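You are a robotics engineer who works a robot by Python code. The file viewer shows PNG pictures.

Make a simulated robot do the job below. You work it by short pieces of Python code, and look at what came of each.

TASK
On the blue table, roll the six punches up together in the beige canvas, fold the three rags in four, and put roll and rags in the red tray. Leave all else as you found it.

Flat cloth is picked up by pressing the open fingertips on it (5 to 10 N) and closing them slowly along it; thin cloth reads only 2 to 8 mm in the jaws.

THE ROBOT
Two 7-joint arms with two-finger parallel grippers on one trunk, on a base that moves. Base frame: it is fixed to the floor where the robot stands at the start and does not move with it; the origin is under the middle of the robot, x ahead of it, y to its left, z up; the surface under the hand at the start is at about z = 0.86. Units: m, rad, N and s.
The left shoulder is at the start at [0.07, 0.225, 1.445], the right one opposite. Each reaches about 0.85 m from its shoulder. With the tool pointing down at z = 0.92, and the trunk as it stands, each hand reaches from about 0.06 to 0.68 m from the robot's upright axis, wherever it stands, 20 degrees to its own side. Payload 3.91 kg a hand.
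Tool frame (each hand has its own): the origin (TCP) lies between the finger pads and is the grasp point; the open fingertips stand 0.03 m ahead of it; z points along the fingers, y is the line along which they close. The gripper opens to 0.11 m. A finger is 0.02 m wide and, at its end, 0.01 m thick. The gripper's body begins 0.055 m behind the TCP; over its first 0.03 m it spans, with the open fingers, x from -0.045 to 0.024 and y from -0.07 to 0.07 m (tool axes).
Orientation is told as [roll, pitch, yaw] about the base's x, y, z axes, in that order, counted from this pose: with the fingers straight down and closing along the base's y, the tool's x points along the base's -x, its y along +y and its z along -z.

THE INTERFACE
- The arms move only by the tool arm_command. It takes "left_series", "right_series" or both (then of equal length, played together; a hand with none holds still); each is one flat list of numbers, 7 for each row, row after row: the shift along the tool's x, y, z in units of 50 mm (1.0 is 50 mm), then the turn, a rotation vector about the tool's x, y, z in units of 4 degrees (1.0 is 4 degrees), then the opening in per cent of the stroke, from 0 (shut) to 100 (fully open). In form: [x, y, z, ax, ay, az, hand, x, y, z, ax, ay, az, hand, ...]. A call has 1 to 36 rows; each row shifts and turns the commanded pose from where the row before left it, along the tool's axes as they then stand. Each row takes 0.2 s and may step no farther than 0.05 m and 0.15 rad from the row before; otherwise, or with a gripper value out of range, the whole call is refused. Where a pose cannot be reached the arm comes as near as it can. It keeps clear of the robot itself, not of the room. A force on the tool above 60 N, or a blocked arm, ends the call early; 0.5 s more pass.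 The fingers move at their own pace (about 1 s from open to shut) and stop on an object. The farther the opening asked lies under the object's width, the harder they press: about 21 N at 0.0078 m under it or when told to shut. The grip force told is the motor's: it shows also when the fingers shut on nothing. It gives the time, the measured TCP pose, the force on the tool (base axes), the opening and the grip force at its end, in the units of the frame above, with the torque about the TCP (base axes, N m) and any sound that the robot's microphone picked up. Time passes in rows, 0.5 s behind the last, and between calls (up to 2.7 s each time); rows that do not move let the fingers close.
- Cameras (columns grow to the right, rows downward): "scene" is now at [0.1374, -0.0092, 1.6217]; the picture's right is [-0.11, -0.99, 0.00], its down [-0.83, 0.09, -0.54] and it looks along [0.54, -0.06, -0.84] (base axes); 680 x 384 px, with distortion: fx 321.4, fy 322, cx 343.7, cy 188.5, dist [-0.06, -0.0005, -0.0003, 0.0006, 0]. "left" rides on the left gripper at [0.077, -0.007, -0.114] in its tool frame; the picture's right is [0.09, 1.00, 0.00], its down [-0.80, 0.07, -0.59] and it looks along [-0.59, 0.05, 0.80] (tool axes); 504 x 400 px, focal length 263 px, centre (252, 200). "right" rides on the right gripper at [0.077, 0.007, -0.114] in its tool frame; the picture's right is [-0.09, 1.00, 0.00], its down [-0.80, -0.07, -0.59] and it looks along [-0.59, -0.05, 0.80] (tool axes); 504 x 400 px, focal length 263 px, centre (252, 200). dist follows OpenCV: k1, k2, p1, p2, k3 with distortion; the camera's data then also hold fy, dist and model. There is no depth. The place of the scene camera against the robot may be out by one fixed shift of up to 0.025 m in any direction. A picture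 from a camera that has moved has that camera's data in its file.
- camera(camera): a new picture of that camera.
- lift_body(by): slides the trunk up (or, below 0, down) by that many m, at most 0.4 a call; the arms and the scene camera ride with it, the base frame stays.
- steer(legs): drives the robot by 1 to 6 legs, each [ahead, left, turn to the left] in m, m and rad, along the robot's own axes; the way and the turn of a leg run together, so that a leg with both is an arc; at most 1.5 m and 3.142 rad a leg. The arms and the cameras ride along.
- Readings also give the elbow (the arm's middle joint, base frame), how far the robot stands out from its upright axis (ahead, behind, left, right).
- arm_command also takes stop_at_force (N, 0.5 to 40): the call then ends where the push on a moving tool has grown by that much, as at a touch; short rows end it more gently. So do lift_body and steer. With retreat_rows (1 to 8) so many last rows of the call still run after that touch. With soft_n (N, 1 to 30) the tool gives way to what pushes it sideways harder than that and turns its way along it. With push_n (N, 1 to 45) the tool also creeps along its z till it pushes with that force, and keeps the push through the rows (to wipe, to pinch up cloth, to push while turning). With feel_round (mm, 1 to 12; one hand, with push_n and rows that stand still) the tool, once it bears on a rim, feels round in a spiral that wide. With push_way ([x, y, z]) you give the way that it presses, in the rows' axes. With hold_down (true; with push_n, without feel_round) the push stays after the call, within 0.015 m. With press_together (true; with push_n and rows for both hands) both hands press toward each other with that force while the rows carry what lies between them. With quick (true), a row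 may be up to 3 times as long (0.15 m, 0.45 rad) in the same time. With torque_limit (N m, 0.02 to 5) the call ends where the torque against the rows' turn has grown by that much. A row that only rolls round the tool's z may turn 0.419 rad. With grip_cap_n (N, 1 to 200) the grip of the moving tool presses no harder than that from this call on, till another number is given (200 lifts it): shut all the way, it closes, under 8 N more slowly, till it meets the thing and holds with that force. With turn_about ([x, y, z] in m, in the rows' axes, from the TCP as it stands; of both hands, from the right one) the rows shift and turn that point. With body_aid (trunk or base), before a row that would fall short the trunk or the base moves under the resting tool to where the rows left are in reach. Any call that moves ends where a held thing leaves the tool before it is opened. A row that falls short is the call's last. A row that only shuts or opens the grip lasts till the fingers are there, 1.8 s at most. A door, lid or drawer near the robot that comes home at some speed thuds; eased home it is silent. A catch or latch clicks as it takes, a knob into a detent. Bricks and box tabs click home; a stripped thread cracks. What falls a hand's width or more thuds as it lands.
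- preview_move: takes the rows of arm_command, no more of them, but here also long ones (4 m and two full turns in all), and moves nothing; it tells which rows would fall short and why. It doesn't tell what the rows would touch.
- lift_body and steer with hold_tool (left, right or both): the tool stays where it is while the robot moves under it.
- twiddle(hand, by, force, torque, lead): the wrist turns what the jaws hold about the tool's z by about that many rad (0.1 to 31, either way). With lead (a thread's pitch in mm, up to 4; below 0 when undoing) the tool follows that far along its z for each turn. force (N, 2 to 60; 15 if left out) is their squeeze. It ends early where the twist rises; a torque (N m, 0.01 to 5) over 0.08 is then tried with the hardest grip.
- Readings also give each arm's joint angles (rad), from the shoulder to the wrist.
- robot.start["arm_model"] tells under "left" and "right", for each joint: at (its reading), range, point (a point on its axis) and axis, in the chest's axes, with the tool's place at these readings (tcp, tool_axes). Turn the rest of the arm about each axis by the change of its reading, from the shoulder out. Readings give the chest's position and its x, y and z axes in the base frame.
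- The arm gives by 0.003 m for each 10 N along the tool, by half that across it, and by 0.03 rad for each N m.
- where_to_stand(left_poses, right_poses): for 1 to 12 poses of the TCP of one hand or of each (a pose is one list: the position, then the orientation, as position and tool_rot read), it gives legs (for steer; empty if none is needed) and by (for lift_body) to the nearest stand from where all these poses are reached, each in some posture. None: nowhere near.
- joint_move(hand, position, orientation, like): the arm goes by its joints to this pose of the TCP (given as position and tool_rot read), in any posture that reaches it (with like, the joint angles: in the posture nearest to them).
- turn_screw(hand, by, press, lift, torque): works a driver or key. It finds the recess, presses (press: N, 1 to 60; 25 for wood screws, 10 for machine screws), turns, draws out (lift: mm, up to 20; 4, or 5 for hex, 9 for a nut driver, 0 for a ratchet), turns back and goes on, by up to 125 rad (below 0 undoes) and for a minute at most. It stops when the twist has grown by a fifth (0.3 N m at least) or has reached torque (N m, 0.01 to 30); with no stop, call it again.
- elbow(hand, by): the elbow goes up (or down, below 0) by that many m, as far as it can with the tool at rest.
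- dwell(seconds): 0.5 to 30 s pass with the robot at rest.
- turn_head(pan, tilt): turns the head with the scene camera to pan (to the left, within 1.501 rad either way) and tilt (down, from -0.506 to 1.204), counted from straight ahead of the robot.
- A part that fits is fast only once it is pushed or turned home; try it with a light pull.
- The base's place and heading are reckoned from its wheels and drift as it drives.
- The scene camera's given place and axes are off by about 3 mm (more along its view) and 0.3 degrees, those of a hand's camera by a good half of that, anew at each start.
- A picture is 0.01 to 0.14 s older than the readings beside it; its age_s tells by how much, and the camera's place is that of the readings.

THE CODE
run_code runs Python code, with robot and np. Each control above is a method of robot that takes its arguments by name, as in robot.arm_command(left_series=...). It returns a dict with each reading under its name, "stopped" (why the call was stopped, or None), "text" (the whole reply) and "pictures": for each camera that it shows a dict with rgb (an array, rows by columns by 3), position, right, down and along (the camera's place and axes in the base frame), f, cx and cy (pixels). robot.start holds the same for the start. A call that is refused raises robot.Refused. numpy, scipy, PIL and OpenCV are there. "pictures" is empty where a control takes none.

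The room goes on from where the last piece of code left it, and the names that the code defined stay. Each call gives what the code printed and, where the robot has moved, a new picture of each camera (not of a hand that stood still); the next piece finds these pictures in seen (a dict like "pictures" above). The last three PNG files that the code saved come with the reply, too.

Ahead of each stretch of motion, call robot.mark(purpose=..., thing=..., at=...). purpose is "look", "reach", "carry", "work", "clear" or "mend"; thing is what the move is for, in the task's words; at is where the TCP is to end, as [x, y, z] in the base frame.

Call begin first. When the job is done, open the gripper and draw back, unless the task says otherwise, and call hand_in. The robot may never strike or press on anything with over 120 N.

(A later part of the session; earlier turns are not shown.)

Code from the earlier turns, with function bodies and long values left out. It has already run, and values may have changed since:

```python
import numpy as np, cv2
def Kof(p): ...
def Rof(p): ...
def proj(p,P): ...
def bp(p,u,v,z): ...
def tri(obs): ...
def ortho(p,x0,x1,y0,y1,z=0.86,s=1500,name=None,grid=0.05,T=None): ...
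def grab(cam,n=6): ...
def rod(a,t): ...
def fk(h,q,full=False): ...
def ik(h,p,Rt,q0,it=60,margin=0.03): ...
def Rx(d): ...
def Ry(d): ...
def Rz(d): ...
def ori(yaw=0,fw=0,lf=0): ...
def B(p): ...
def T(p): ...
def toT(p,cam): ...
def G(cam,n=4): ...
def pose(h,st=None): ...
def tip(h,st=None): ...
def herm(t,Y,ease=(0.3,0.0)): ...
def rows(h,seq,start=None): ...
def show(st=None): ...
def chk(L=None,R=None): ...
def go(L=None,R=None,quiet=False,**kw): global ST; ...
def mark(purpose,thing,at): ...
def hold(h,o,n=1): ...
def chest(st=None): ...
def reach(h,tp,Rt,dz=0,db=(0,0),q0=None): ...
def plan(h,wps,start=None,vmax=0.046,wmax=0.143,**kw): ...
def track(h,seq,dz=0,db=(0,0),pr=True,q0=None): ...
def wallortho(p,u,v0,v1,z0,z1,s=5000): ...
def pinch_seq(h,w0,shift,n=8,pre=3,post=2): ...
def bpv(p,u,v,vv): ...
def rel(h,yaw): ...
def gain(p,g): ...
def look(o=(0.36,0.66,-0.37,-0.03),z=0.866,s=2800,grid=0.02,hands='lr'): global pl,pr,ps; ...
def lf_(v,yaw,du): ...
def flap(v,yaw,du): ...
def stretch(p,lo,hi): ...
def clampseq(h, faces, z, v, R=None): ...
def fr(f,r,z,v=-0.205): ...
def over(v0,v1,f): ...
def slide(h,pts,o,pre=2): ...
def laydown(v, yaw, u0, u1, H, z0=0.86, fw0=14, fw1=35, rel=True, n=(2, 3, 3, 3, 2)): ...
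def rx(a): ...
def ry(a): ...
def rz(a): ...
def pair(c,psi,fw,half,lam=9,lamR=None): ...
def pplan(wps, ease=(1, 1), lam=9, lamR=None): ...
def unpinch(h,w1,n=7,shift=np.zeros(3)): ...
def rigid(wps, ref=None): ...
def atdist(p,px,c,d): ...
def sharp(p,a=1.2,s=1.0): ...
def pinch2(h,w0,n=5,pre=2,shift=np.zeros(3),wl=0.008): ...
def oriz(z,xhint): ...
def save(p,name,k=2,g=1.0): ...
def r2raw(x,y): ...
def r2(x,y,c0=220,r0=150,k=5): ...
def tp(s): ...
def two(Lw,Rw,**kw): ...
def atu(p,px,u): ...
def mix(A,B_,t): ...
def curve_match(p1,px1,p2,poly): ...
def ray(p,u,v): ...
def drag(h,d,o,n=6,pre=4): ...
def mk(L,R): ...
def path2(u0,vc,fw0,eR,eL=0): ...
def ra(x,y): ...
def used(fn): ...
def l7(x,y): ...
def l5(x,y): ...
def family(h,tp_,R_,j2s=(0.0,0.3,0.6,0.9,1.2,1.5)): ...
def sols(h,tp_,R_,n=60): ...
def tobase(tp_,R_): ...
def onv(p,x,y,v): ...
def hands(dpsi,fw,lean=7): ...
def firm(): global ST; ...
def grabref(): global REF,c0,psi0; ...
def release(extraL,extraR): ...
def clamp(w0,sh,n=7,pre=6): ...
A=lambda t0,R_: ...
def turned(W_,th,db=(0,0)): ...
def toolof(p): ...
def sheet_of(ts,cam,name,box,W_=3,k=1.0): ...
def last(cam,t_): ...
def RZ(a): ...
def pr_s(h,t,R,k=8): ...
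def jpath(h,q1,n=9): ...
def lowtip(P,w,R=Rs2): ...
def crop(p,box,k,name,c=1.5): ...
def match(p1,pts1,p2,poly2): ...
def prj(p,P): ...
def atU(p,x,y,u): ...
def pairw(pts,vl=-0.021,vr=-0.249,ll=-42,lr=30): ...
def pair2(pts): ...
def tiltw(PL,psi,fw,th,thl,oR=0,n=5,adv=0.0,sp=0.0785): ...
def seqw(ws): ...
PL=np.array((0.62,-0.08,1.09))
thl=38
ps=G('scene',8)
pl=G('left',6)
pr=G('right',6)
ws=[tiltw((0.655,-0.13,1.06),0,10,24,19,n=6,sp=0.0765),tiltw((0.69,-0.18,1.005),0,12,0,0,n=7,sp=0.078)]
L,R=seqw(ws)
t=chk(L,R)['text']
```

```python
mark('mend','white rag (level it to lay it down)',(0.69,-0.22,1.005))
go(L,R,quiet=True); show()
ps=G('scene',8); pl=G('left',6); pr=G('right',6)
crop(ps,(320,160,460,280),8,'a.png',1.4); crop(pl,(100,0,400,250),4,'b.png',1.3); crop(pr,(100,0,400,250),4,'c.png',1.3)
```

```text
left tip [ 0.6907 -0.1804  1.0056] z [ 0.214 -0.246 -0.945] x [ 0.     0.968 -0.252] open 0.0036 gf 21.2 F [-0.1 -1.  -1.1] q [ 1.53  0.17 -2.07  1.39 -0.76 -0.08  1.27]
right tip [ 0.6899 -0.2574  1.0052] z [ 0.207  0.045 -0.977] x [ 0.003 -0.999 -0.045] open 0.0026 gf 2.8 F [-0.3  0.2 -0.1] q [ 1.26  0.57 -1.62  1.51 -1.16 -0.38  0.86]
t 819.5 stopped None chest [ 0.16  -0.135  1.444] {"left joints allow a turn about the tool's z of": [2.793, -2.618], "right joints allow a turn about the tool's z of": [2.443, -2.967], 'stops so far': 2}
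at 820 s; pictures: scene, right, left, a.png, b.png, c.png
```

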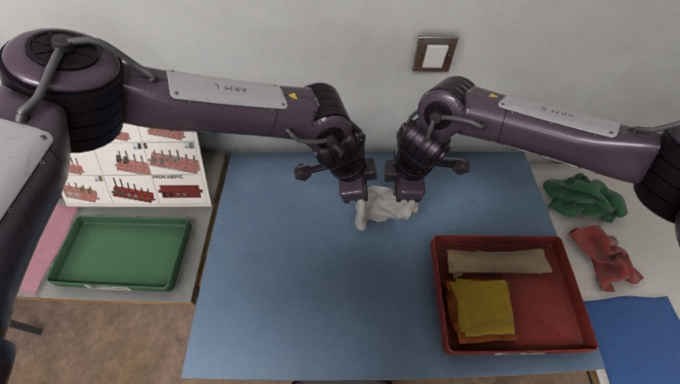

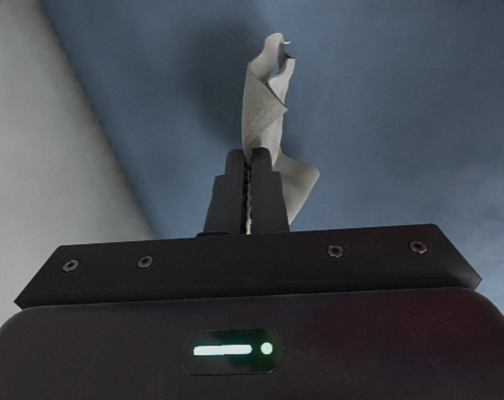

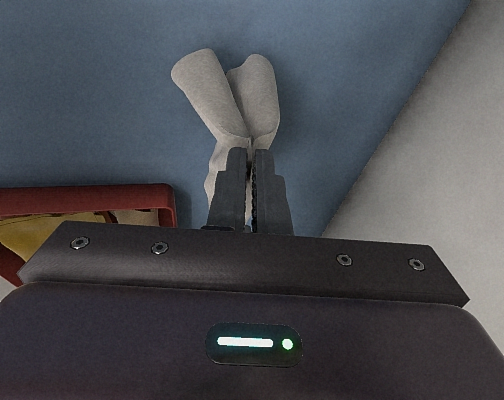

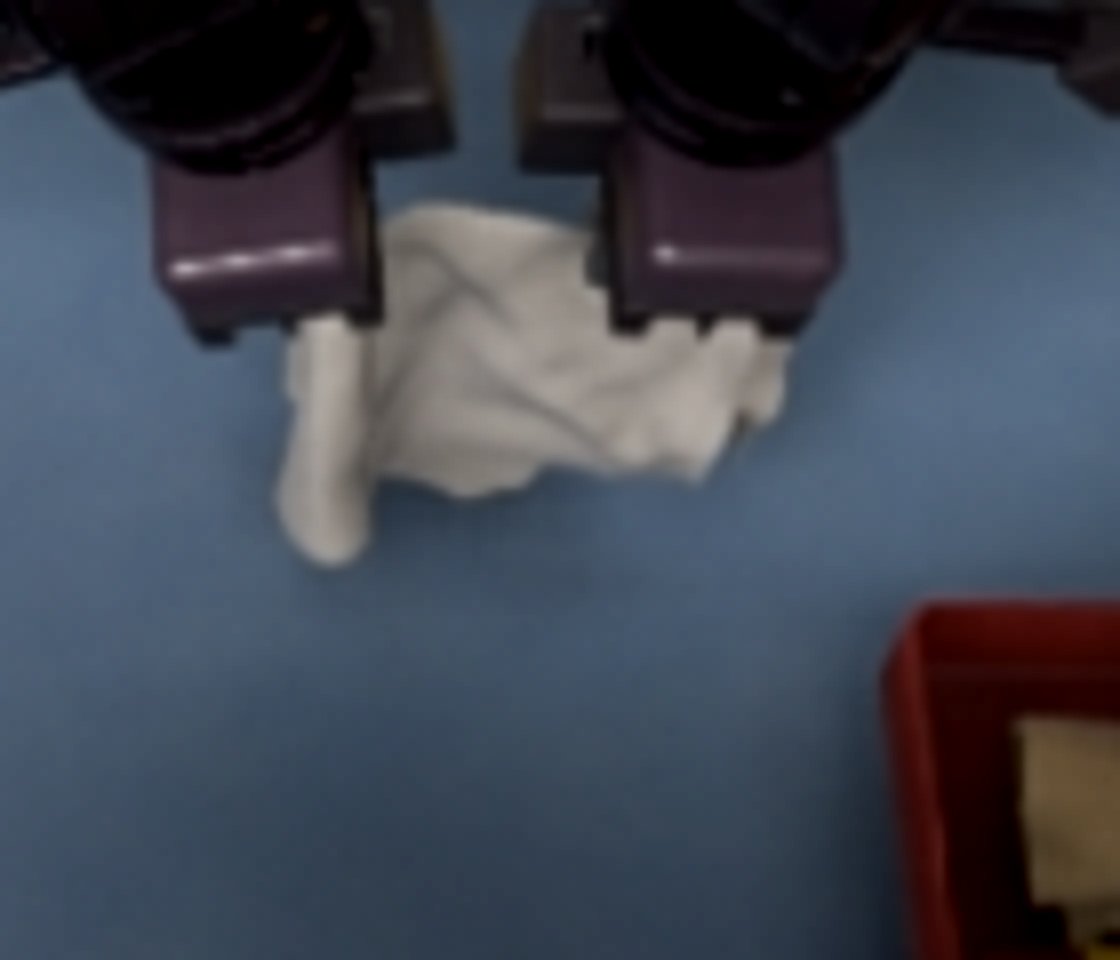

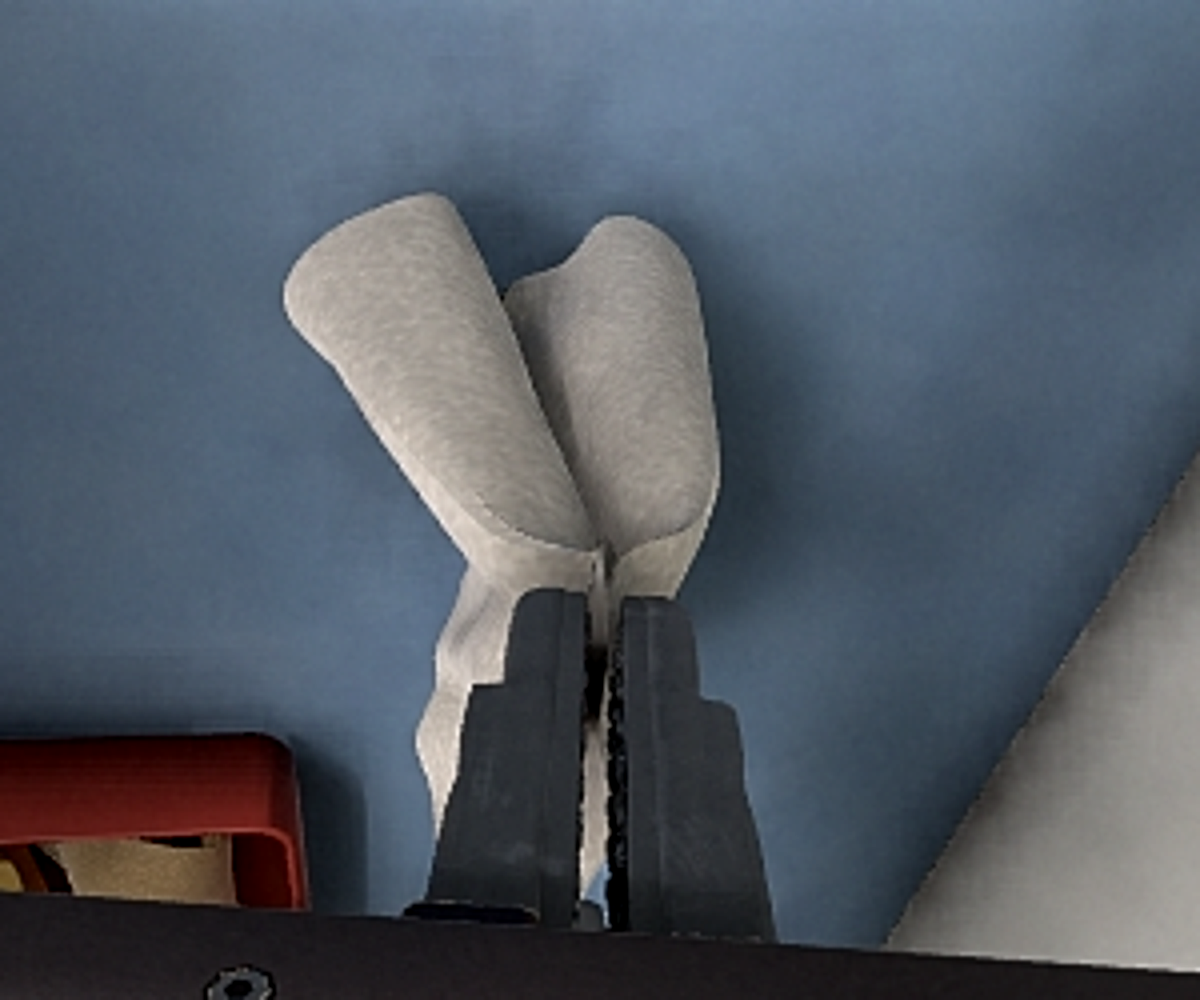

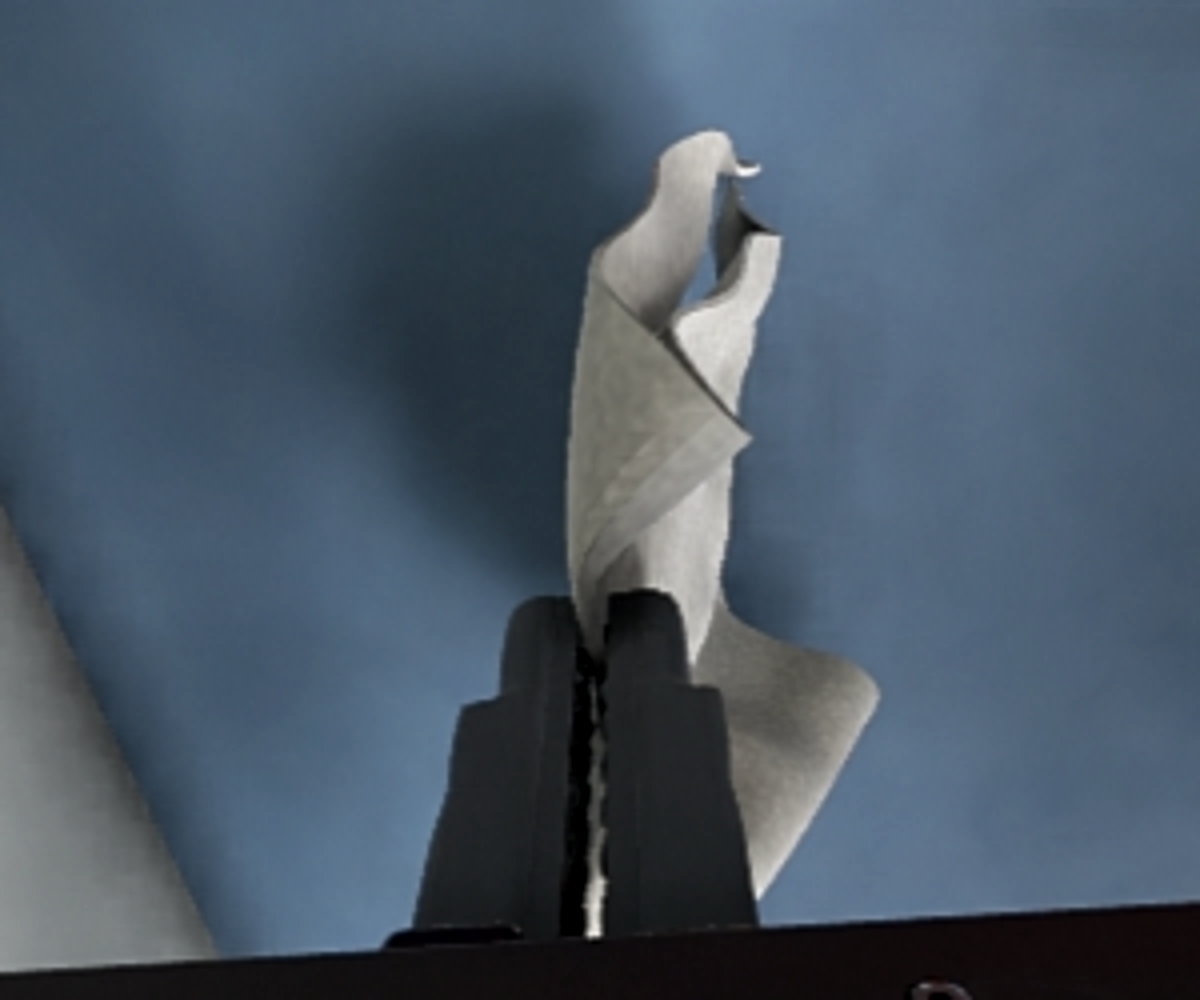

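```python
sp=0.078
pts=[(0.69,-0.213,0.98,0,12,-14.5,2.5,sp,0,3),(0.675,-0.175,0.972,0,14,-14.5,2.5,sp,0,4),(0.645,-0.135,0.967,0,16,-14.5,2.5,sp,0,4),(0.615,-0.11,0.96,0,18,-14.5,2.5,sp,0,4)]
rest=[(0.585,-0.095,0.946,0,21,-14.5,2.5,sp,0,3),(0.555,-0.087,0.925,0,24,-14.5,2.5,sp,0,3),(0.527,-0.083,0.90,0,27,-14.5,2.5,sp,0,3),(0.51,-0.082,0.882,0,28,-14.5,2.5,sp,0,3)]
L,R=pair2(pts+rest); print('short' in chk(L,R)['text'])
print(np.round(np.array(track('left',L,pr=False))[[14,-1]],2)); print(np.round(np.array(track('right',R,pr=False))[[14,-1]],2))
L,R=pair2(pts)
mark('mend','white rag (lay it down, dragging the inner layer back)',pts[-1][:3])
go(L,R,quiet=True); show()
ps=G('scene',8); pl=G('left',6); pr=G('right',6)
crop(ps,(270,170,430,290),7,'a.png',1.4); crop(pl,(100,0,450,250),3,'b.png',1.3); crop(pr,(50,0,400,250),3,'c.png',1.3)
```

```text
left 27 rows; max step 0.014 m 0.019 rad
right 27 rows; max step 0.014 m 0.019 rad
every row is in reach
False
[[ 1.5   0.52 -2.25  1.79 -0.52 -0.4   1.16  0.  ]
 [ 1.25  0.52 -2.54  1.88  0.1  -0.85  0.85  0.22]]
[[ 1.13  0.35 -1.7   1.59 -1.09 -0.69  1.11  0.21]
 [ 0.97  0.22 -2.02  1.64 -0.73 -1.08  1.17  0.1 ]]
left tip [ 0.6148 -0.0714  0.9596] z [ 0.302 -0.242 -0.922] x [ 0.     0.967 -0.254] open 0.0036 gf 20.5 F [-1.1 -1.8 -1.9] q [ 1.46  0.54 -2.19  1.8  -0.55 -0.42  1.12]
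right tip [ 0.6151 -0.1482  0.9601] z [ 0.307  0.04  -0.951] x [ 0.    -0.999 -0.042] open 0.0026 gf 2.3 F [0.9 0.3 0.1] q [ 1.13  0.35 -1.7   1.6  -1.1  -0.69  1.12]
t 824.3 stopped None chest [ 0.159 -0.133  1.444] {"left joints allow a turn about the tool's z of": [2.793, -2.443], "right joints allow a turn about the tool's z of": [2.618, -2.793], 'stops so far': 2}
at 824 s; pictures: scene, right, left, a.png, b.png, c.png
```

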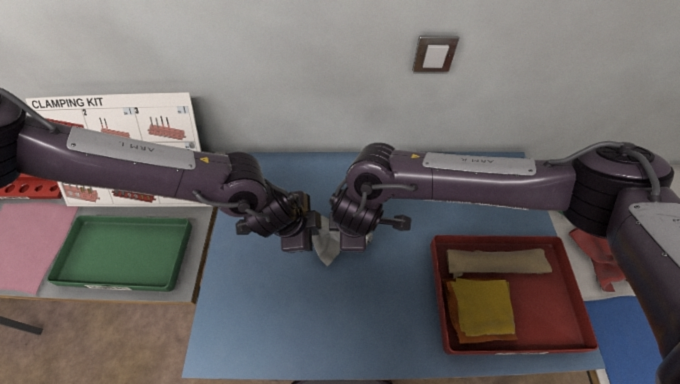

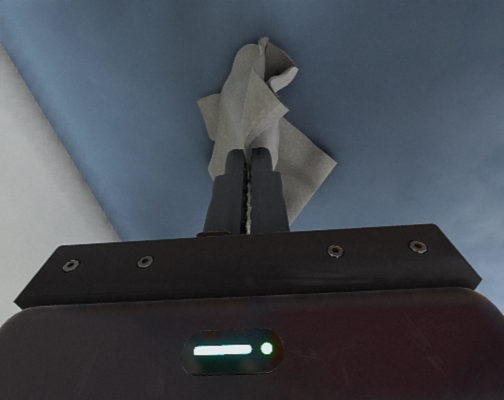

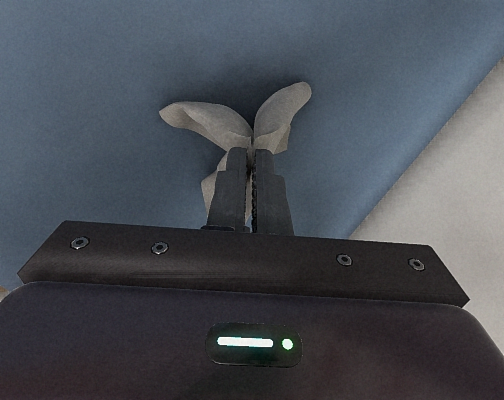

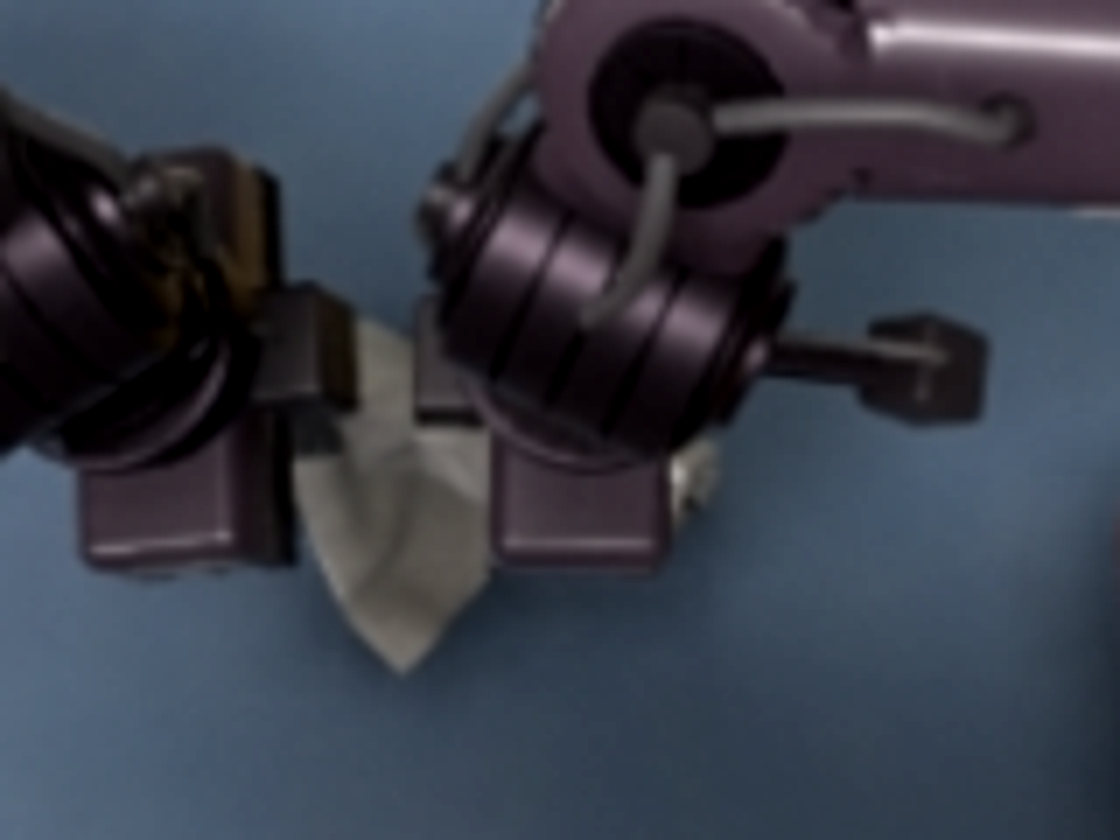

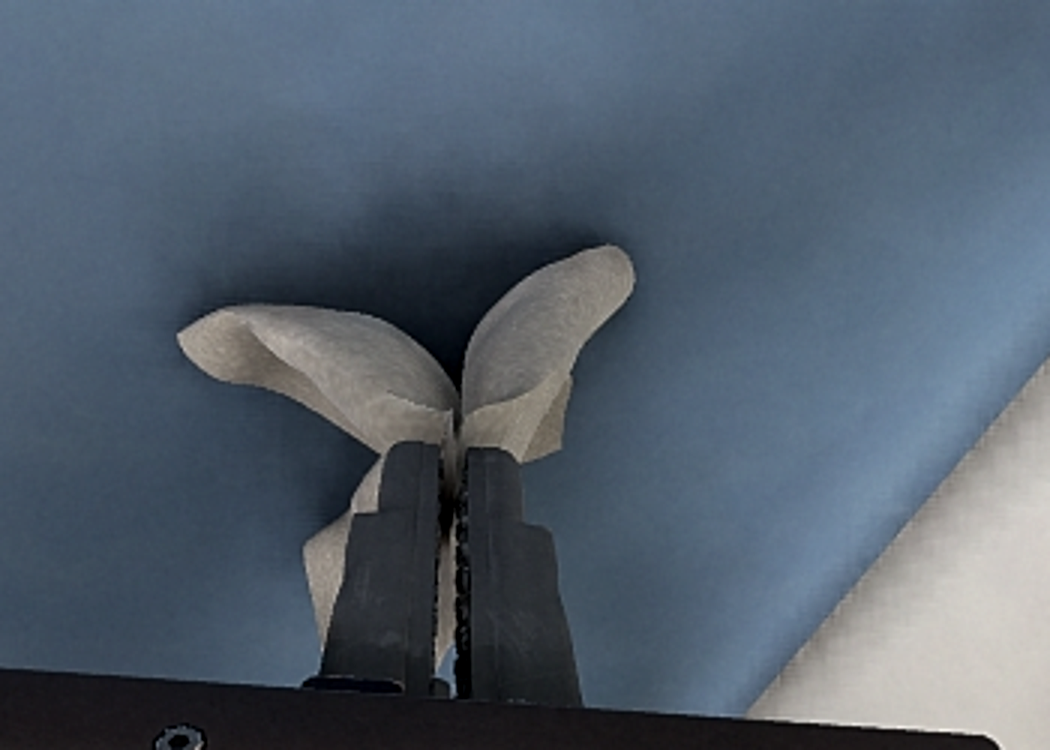

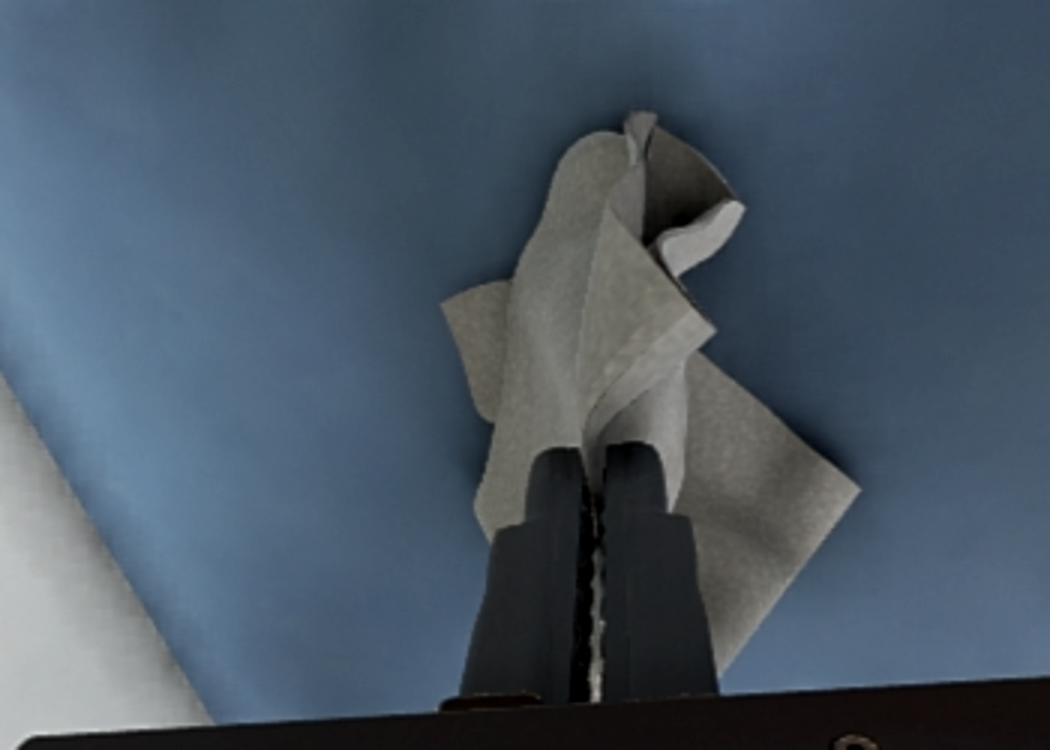

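```python
pts=[(0.612,-0.112,0.93,0,12,-14.5,2.5,sp,0,4),(0.612,-0.115,0.895,0,6,-14.5,2.5,sp,0,5),(0.612,-0.115,0.895,0,6,-14.5,2.5,sp,0.022,2),(0.612,-0.115,0.90,0,6,-14.5,2.5,sp,0.03,1),(0.612,-0.115,0.94,0,6,-12,4,0.09,0.035,3),(0.62,-0.115,0.97,35,6,-10,6,0.19,0.04,6)]
L,R=pair2(pts); print('short' in chk(L,R)['text'])
print(np.round(np.array(track('left',L,pr=False))[[8,-1]],2)); print(np.round(np.array(track('right',R,pr=False))[[8,-1]],2))
mark('mend','white rag (set it down open)',(0.612,-0.115,0.895))
go(L,R,quiet=True); show()
look(o=(0.45,0.78,-0.30,0.06),z=0.868,s=2800,hands='lr')
```

```text
left 21 rows; max step 0.016 m 0.130 rad
right 21 rows; max step 0.017 m 0.133 rad
every row is in reach
False
[[ 1.34  0.4  -2.19  1.48 -0.57 -0.12  1.06  0.05]
 [ 1.43  0.57 -2.07  1.88 -0.9  -0.42  1.83  0.01]]
[[ 1.06  0.26 -1.71  1.27 -1.05 -0.45  0.93  0.05]
 [ 1.27  0.36 -1.73  1.25 -1.1  -0.11  0.25  0.01]]
left tip [ 0.5656 -0.0372  0.9701] z [ 0.189 -0.08  -0.979] x [-0.562  0.809 -0.175] open 0.0407 gf 0.0 F [ 0.2 -0.1 -2.1] q [ 1.38  0.6  -2.    1.89 -0.95 -0.47  1.8 ]
right tip [ 0.6741 -0.1941  0.9701] z [ 0.028  0.144 -0.989] x [ 0.569 -0.816 -0.103] open 0.0407 gf 0.0 F [0.8 1.1 0.3] q [ 1.29  0.38 -1.74  1.28 -1.1  -0.11  0.28]
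t 830.4 stopped None chest [ 0.159 -0.134  1.443] {"left joints allow a turn about the tool's z of": [5.061, -1.396], "right joints allow a turn about the tool's z of": [3.142, -3.665], 'stops so far': 2}
at 830 s; pictures: scene, right, left, o.png, l.png, r.png
```

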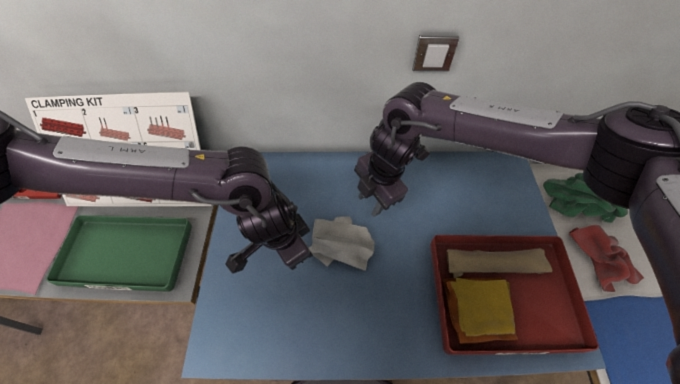

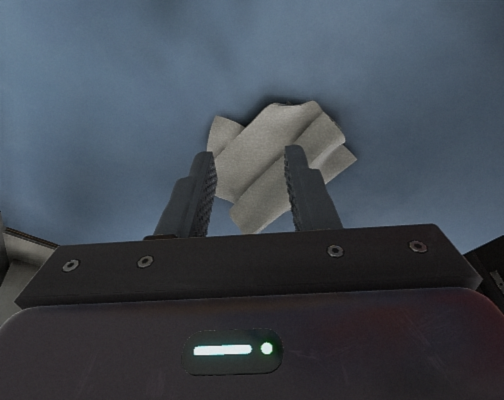

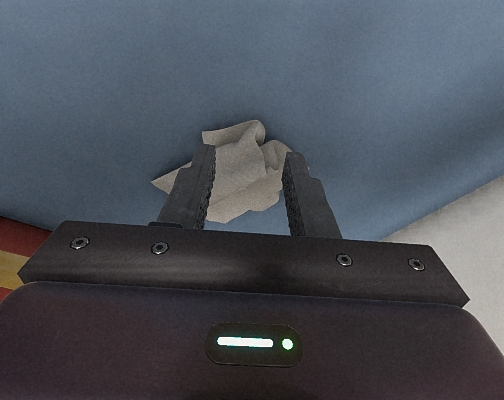

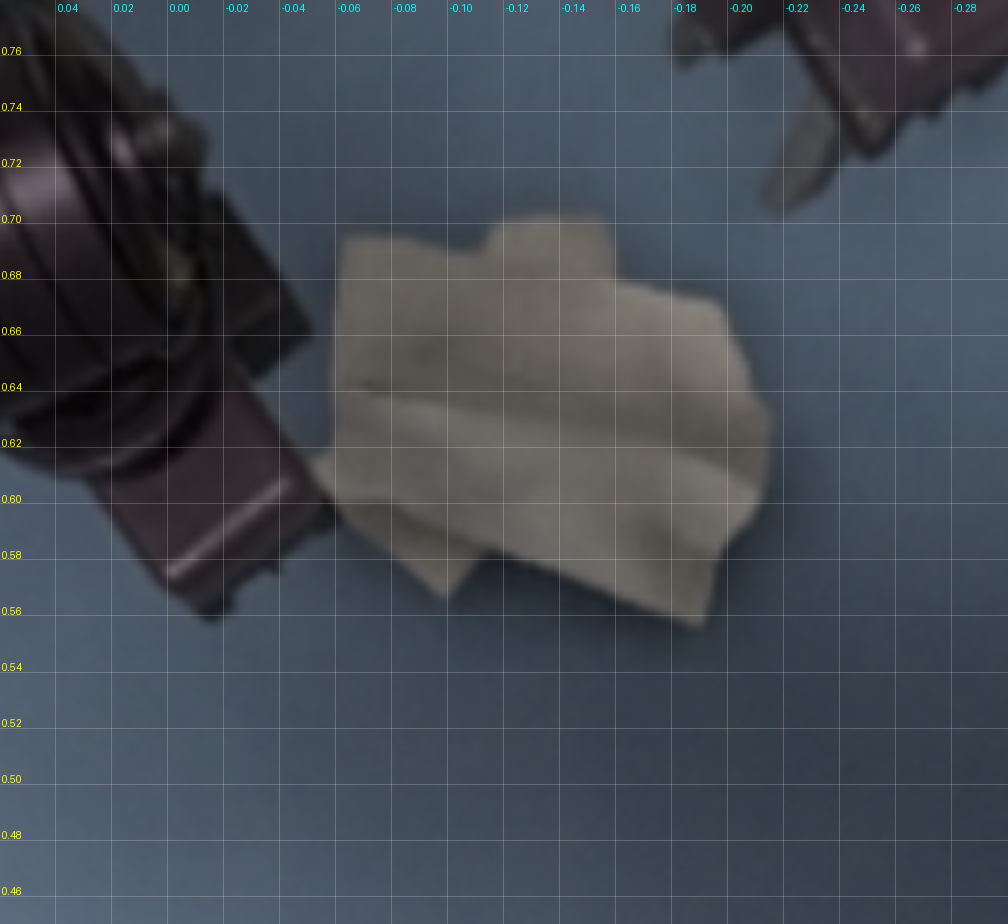

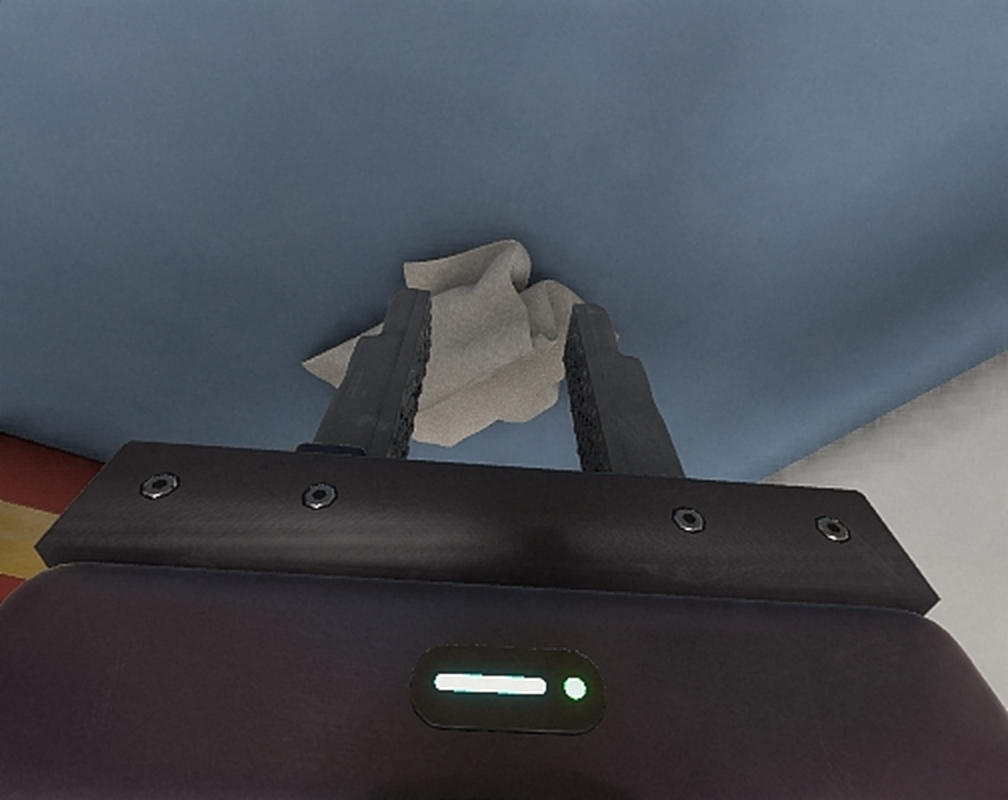

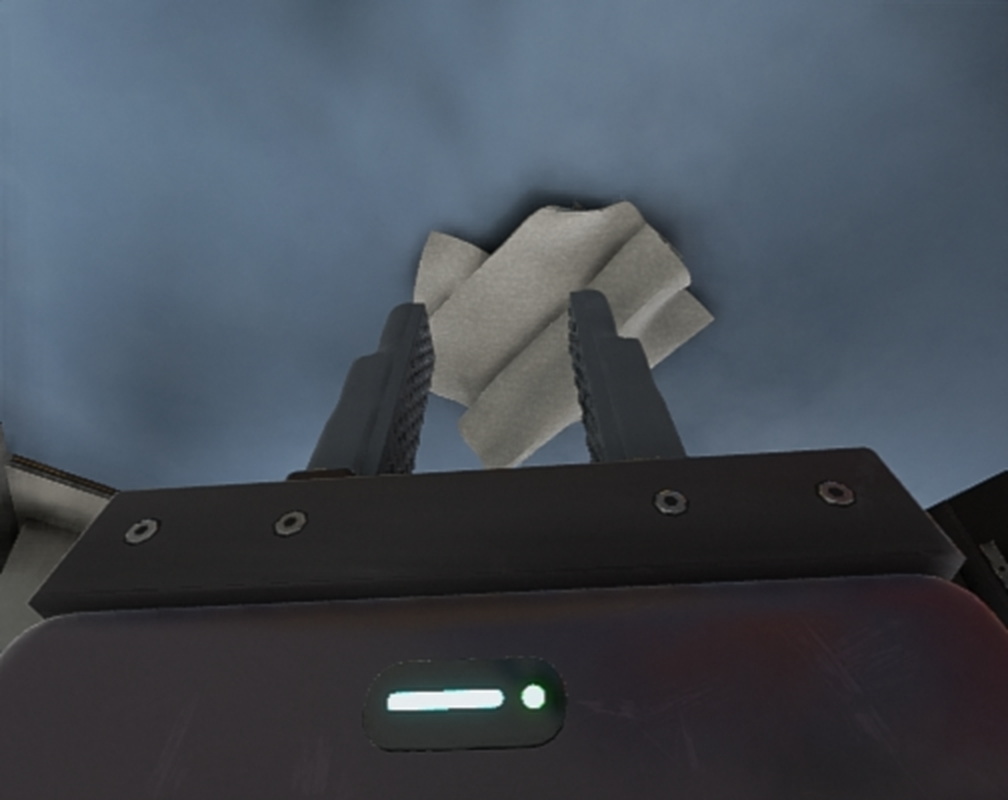

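```python
ps=G('scene',10); pl=G('left',8); pr=G('right',8); plD,prD,psD=pl,pr,ps
crop(ps,(300,205,385,280),14,'a.png',1.6); crop(pl,(140,105,330,235),7,'b.png',1.6); crop(pr,(195,90,365,240),8,'c.png',1.6)
```

```text
at 830 s; pictures: a.png, b.png, c.png
```

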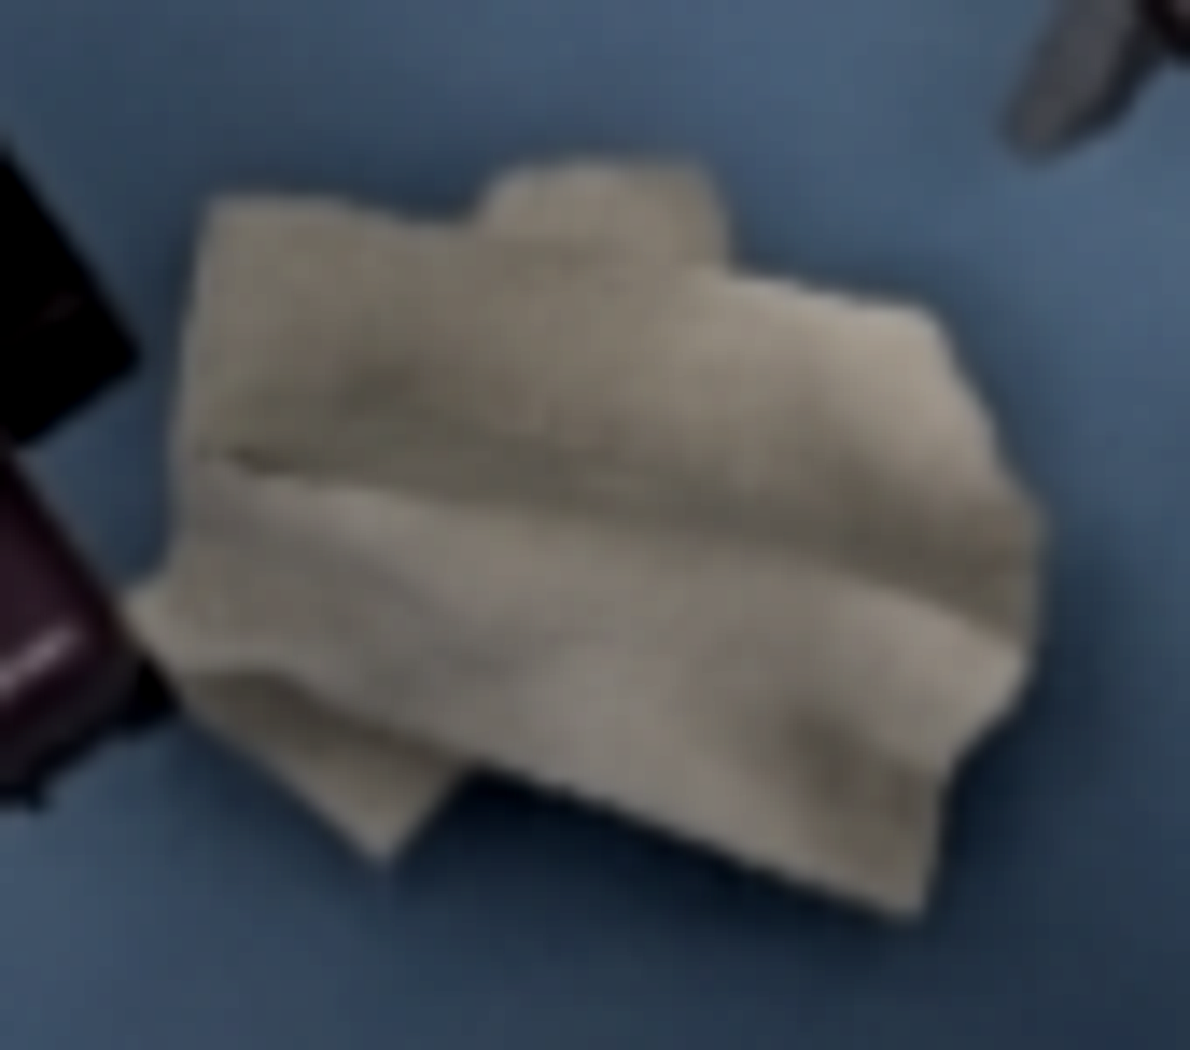

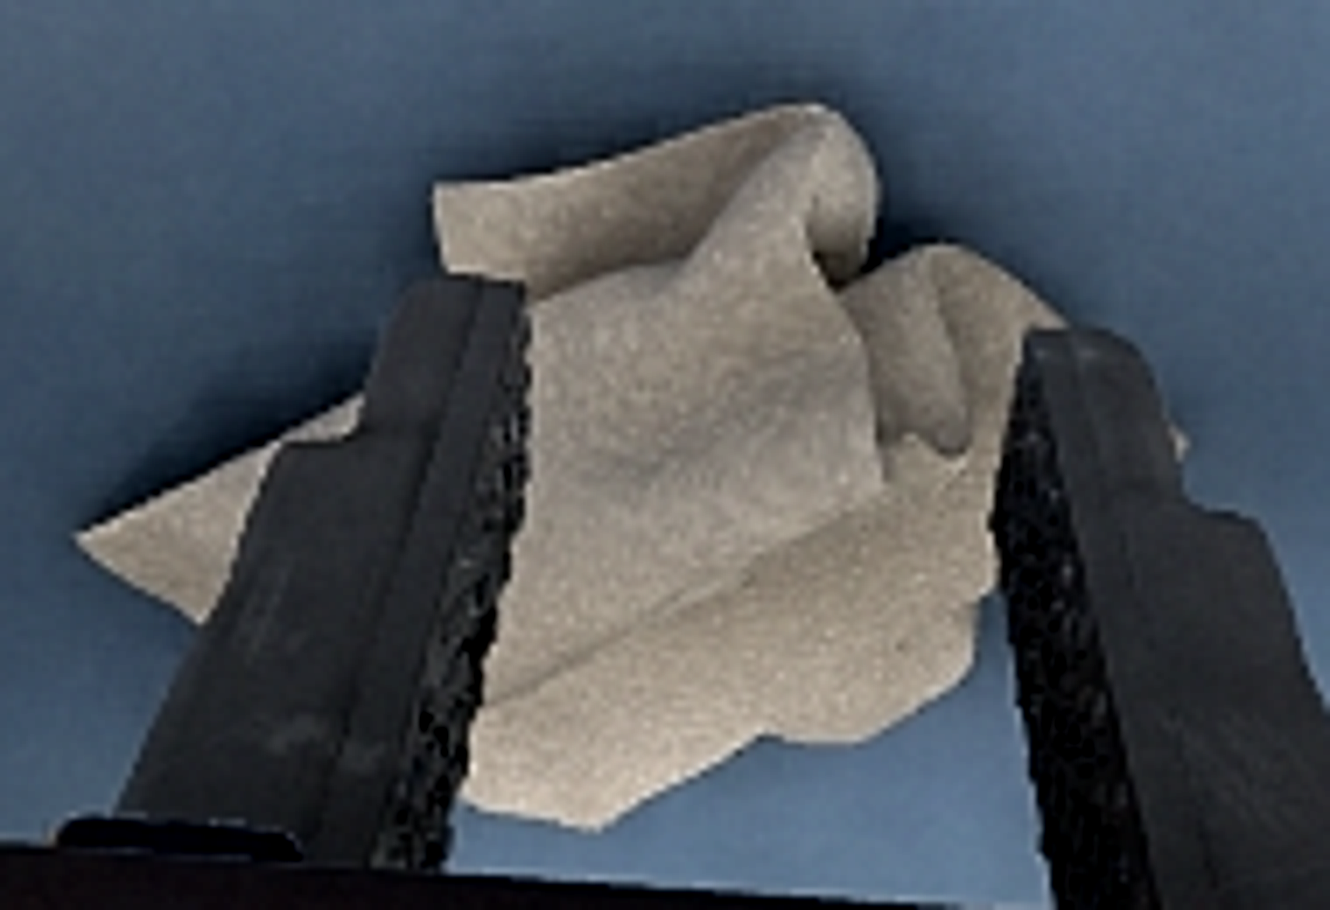

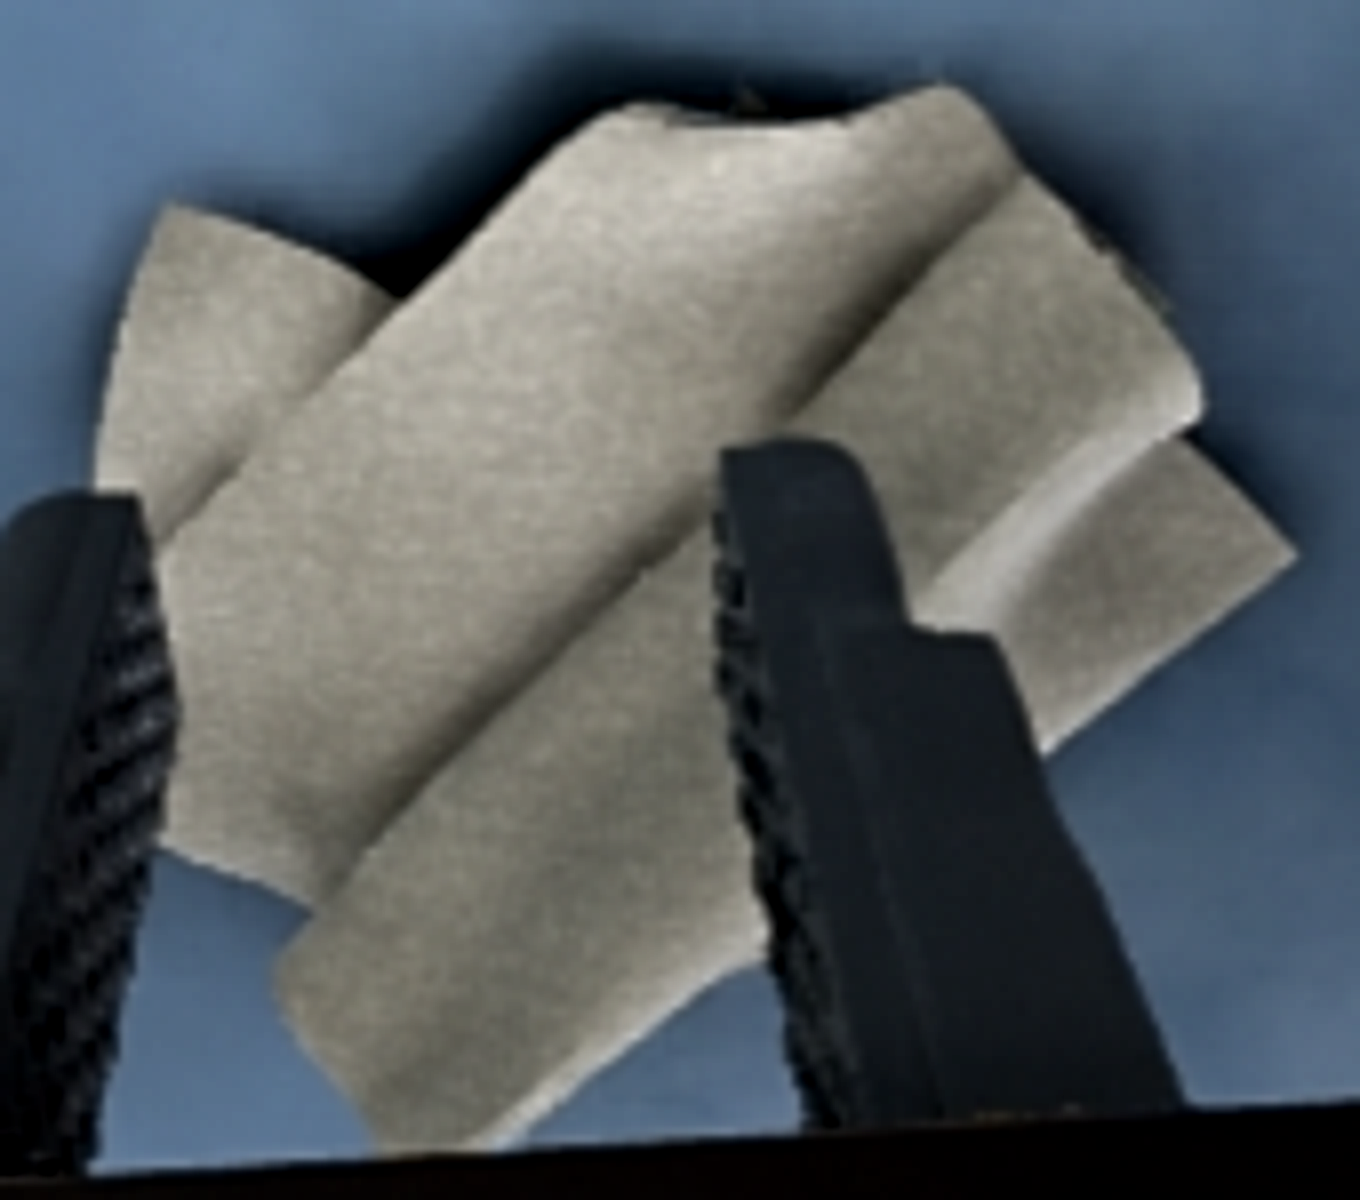

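```python
def t3(n,obs):
    P,r=tri(obs); print(n,np.round(P,4),np.round(np.max(np.abs(r)),1)); return P
F2=t3('F2',[(ps,327.3,266.5),(pl,202,131.3),(pr,357,159)])
Cc=t3('C',[(ps,350,216.5),(pr,216.5,115.5)])
F1=t3('F1',[(ps,315,219.3),(pl,309.7,168)])
t3('ridge end',[(ps,365.5,270.5),(pl,151,182),(pr,345,141)])
t3('elbow of front tube',[(ps,309,248),(pl,257,120)])
t3('O',[(ps,312.5,239),(pl,266,175),(pr,229.5,211)])
t3('back right',[(ps,366.5,227),(pl,225.5,223),(pr,274,103)])
t3('C-side',[(ps,336,217.5),(pl,262,211)])
for z in (0.865,0.875,0.885): print(np.round(bp(pl,275,140,z),3),np.round(bp(pl,292,151,z),3),np.round(bp(pl,278,200,z),3))
```

```text
F2 [ 0.562  -0.1296  0.8359] 41.5
C [ 0.7029 -0.1551  0.8678] 1.0
F1 [ 0.6971 -0.0637  0.8593] 0.8
ridge end [ 0.5639 -0.1945  0.8496] 8.9
elbow of front tube [ 0.6066 -0.0536  0.8653] 5.3
O [ 0.6336 -0.0712  0.8957] 8.3
back right [ 0.666  -0.1961  0.8737] 1.5
C-side [ 0.6723 -0.1226  0.9029] 5.5
[ 0.63  -0.059  0.865] [ 0.655 -0.058  0.865] [ 0.7   -0.124  0.865]
[ 0.624 -0.055  0.875] [ 0.648 -0.054  0.875] [ 0.691 -0.117  0.875]
[ 0.618 -0.051  0.885] [ 0.641 -0.05   0.885] [ 0.682 -0.11   0.885]
at 830 s; pictures: none, as the robot has not moved
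```

```python
F2=t3('F2',[(ps,327.3,266.5),(pl,202,131.3)])
t3('ridge end',[(ps,365.5,270.5),(pl,151,182),(pr,357,159)])
for nm,(x,y) in dict(F2=(202,131.3),e1=(215,130.5),e2=(235,125),e3=(255,120),h=(203.5,143)).items(): print(nm,[np.round(bp(pl,x,y,z),3).tolist() for z in (0.865,0.875,0.885)])
for nm,(x,y) in dict(F2=(327.3,266.5),e=(312,253.5),h=(333,260),F1=(315,219.3),e1=(312.5,235),h1=(333,221)).items(): print('s',nm,[np.round(bp(ps,x,y,z),3).tolist() for z in (0.865,0.875)])
```

```text
F2 [ 0.5666 -0.0994  0.8606] 1.0
ridge end [ 0.5559 -0.1896  0.8649] 2.0
F2 [[0.564, -0.097, 0.865], [0.561, -0.091, 0.875], [0.557, -0.086, 0.885]]
e1 [[0.573, -0.088, 0.865], [0.57, -0.083, 0.875], [0.566, -0.078, 0.885]]
e2 [[0.585, -0.071, 0.865], [0.581, -0.066, 0.875], [0.577, -0.062, 0.885]]
e3 [[0.598, -0.054, 0.865], [0.593, -0.051, 0.875], [0.588, -0.047, 0.885]]
h [[0.573, -0.107, 0.865], [0.569, -0.101, 0.875], [0.565, -0.095, 0.885]]
s F2 [[0.566, -0.1, 0.865], [0.563, -0.1, 0.875]]
s e [[0.6, -0.061, 0.865], [0.596, -0.062, 0.875]]
s h [[0.583, -0.113, 0.865], [0.579, -0.114, 0.875]]
s F1 [[0.695, -0.064, 0.865], [0.69, -0.065, 0.875]]
s e1 [[0.65, -0.06, 0.865], [0.645, -0.061, 0.875]]
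s h1 [[0.69, -0.111, 0.865], [0.685, -0.112, 0.875]]
at 830 s; pictures: none, as the robot has not moved
```

```python
RF1=ori(-183,3,0); RF2=ori(95,4,6)
Lw=[((0.64,-0.03,0.95),mix(pose('left')[1] if False else RZ(35)@ori(-90,6,-10),RF1,0.45),0.04,8),((0.682,-0.073,0.905),RF1,0.04,10)]
Rw=[((0.61,-0.215,0.955),mix(RZ(35)@ori(90,6,6),RF2,0.5),0.04,8),((0.555,-0.19,0.94),RF2,0.04,10)]
L=plan('left',Lw); R=plan('right',Rw); t=chk(L,R)['text']; print(len(L),len(R),'short' in t)
print(np.round(np.array(track('left',L,pr=False))[[7,-1]],2)); print(np.round(np.array(track('right',R,pr=False))[[7,-1]],2))
```

```text
left 18 rows; max step 0.012 m 0.136 rad
right 18 rows; max step 0.010 m 0.034 rad
every row is in reach
18 18 False
[[ 1.5   0.42 -2.18  1.54 -0.81 -0.09  0.72  0.  ]
 [ 1.5  -0.02 -2.5   1.11 -0.66  0.24 -0.31  0.  ]]
[[ 1.2   0.53 -1.72  1.55 -1.08 -0.28  0.6   0.11]
 [ 1.11  0.51 -1.71  1.68 -1.1  -0.46  0.98  0.05]]
at 830 s; pictures: scene
```

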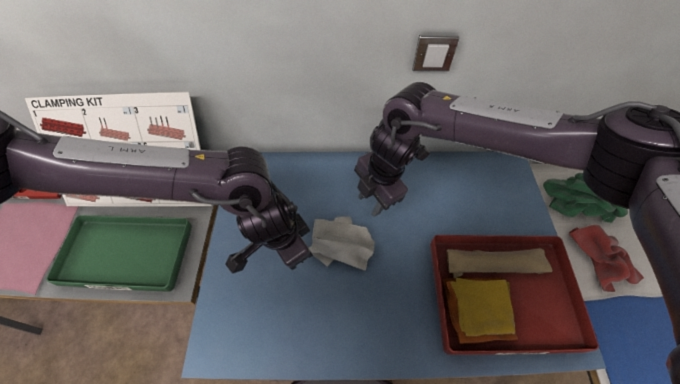

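```python
mark('mend','white rag (reach for the far end of its first fold)',(0.682,-0.073,0.905))
go(L,R,quiet=True); show()
ps=G('scene',6); pl=G('left',6); pr=G('right',6); plE,prE=pl,pr
crop(pl,(120,60,360,250),5,'b.png',1.5); crop(pr,(100,80,360,250),5,'c.png',1.5)
```

```text
left tip [ 0.6821 -0.0737  0.9047] z [ 0.047 -0.    -0.999] x [ 0.998 -0.05   0.047] open 0.0407 gf 0.2 F [ 0.1  0.6 -0.8] q [ 1.39  0.08 -2.23  1.07 -0.86  0.09 -0.52]
right tip [ 0.5548 -0.1901  0.9395] z [ 0.075  0.106 -0.992] x [ 0.089 -0.991 -0.099] open 0.0407 gf 0.1 F [ 0.5 -0.3  0.8] q [ 1.09  0.52 -1.7   1.7  -1.1  -0.48  0.98]
t 834.9 stopped None chest [ 0.16  -0.134  1.444] {"left joints allow a turn about the tool's z of": [2.618, -6.109], "right joints allow a turn about the tool's z of": [2.269, -4.363], 'stops so far': 2}
at 835 s; pictures: scene, right, left, b.png, c.png
```

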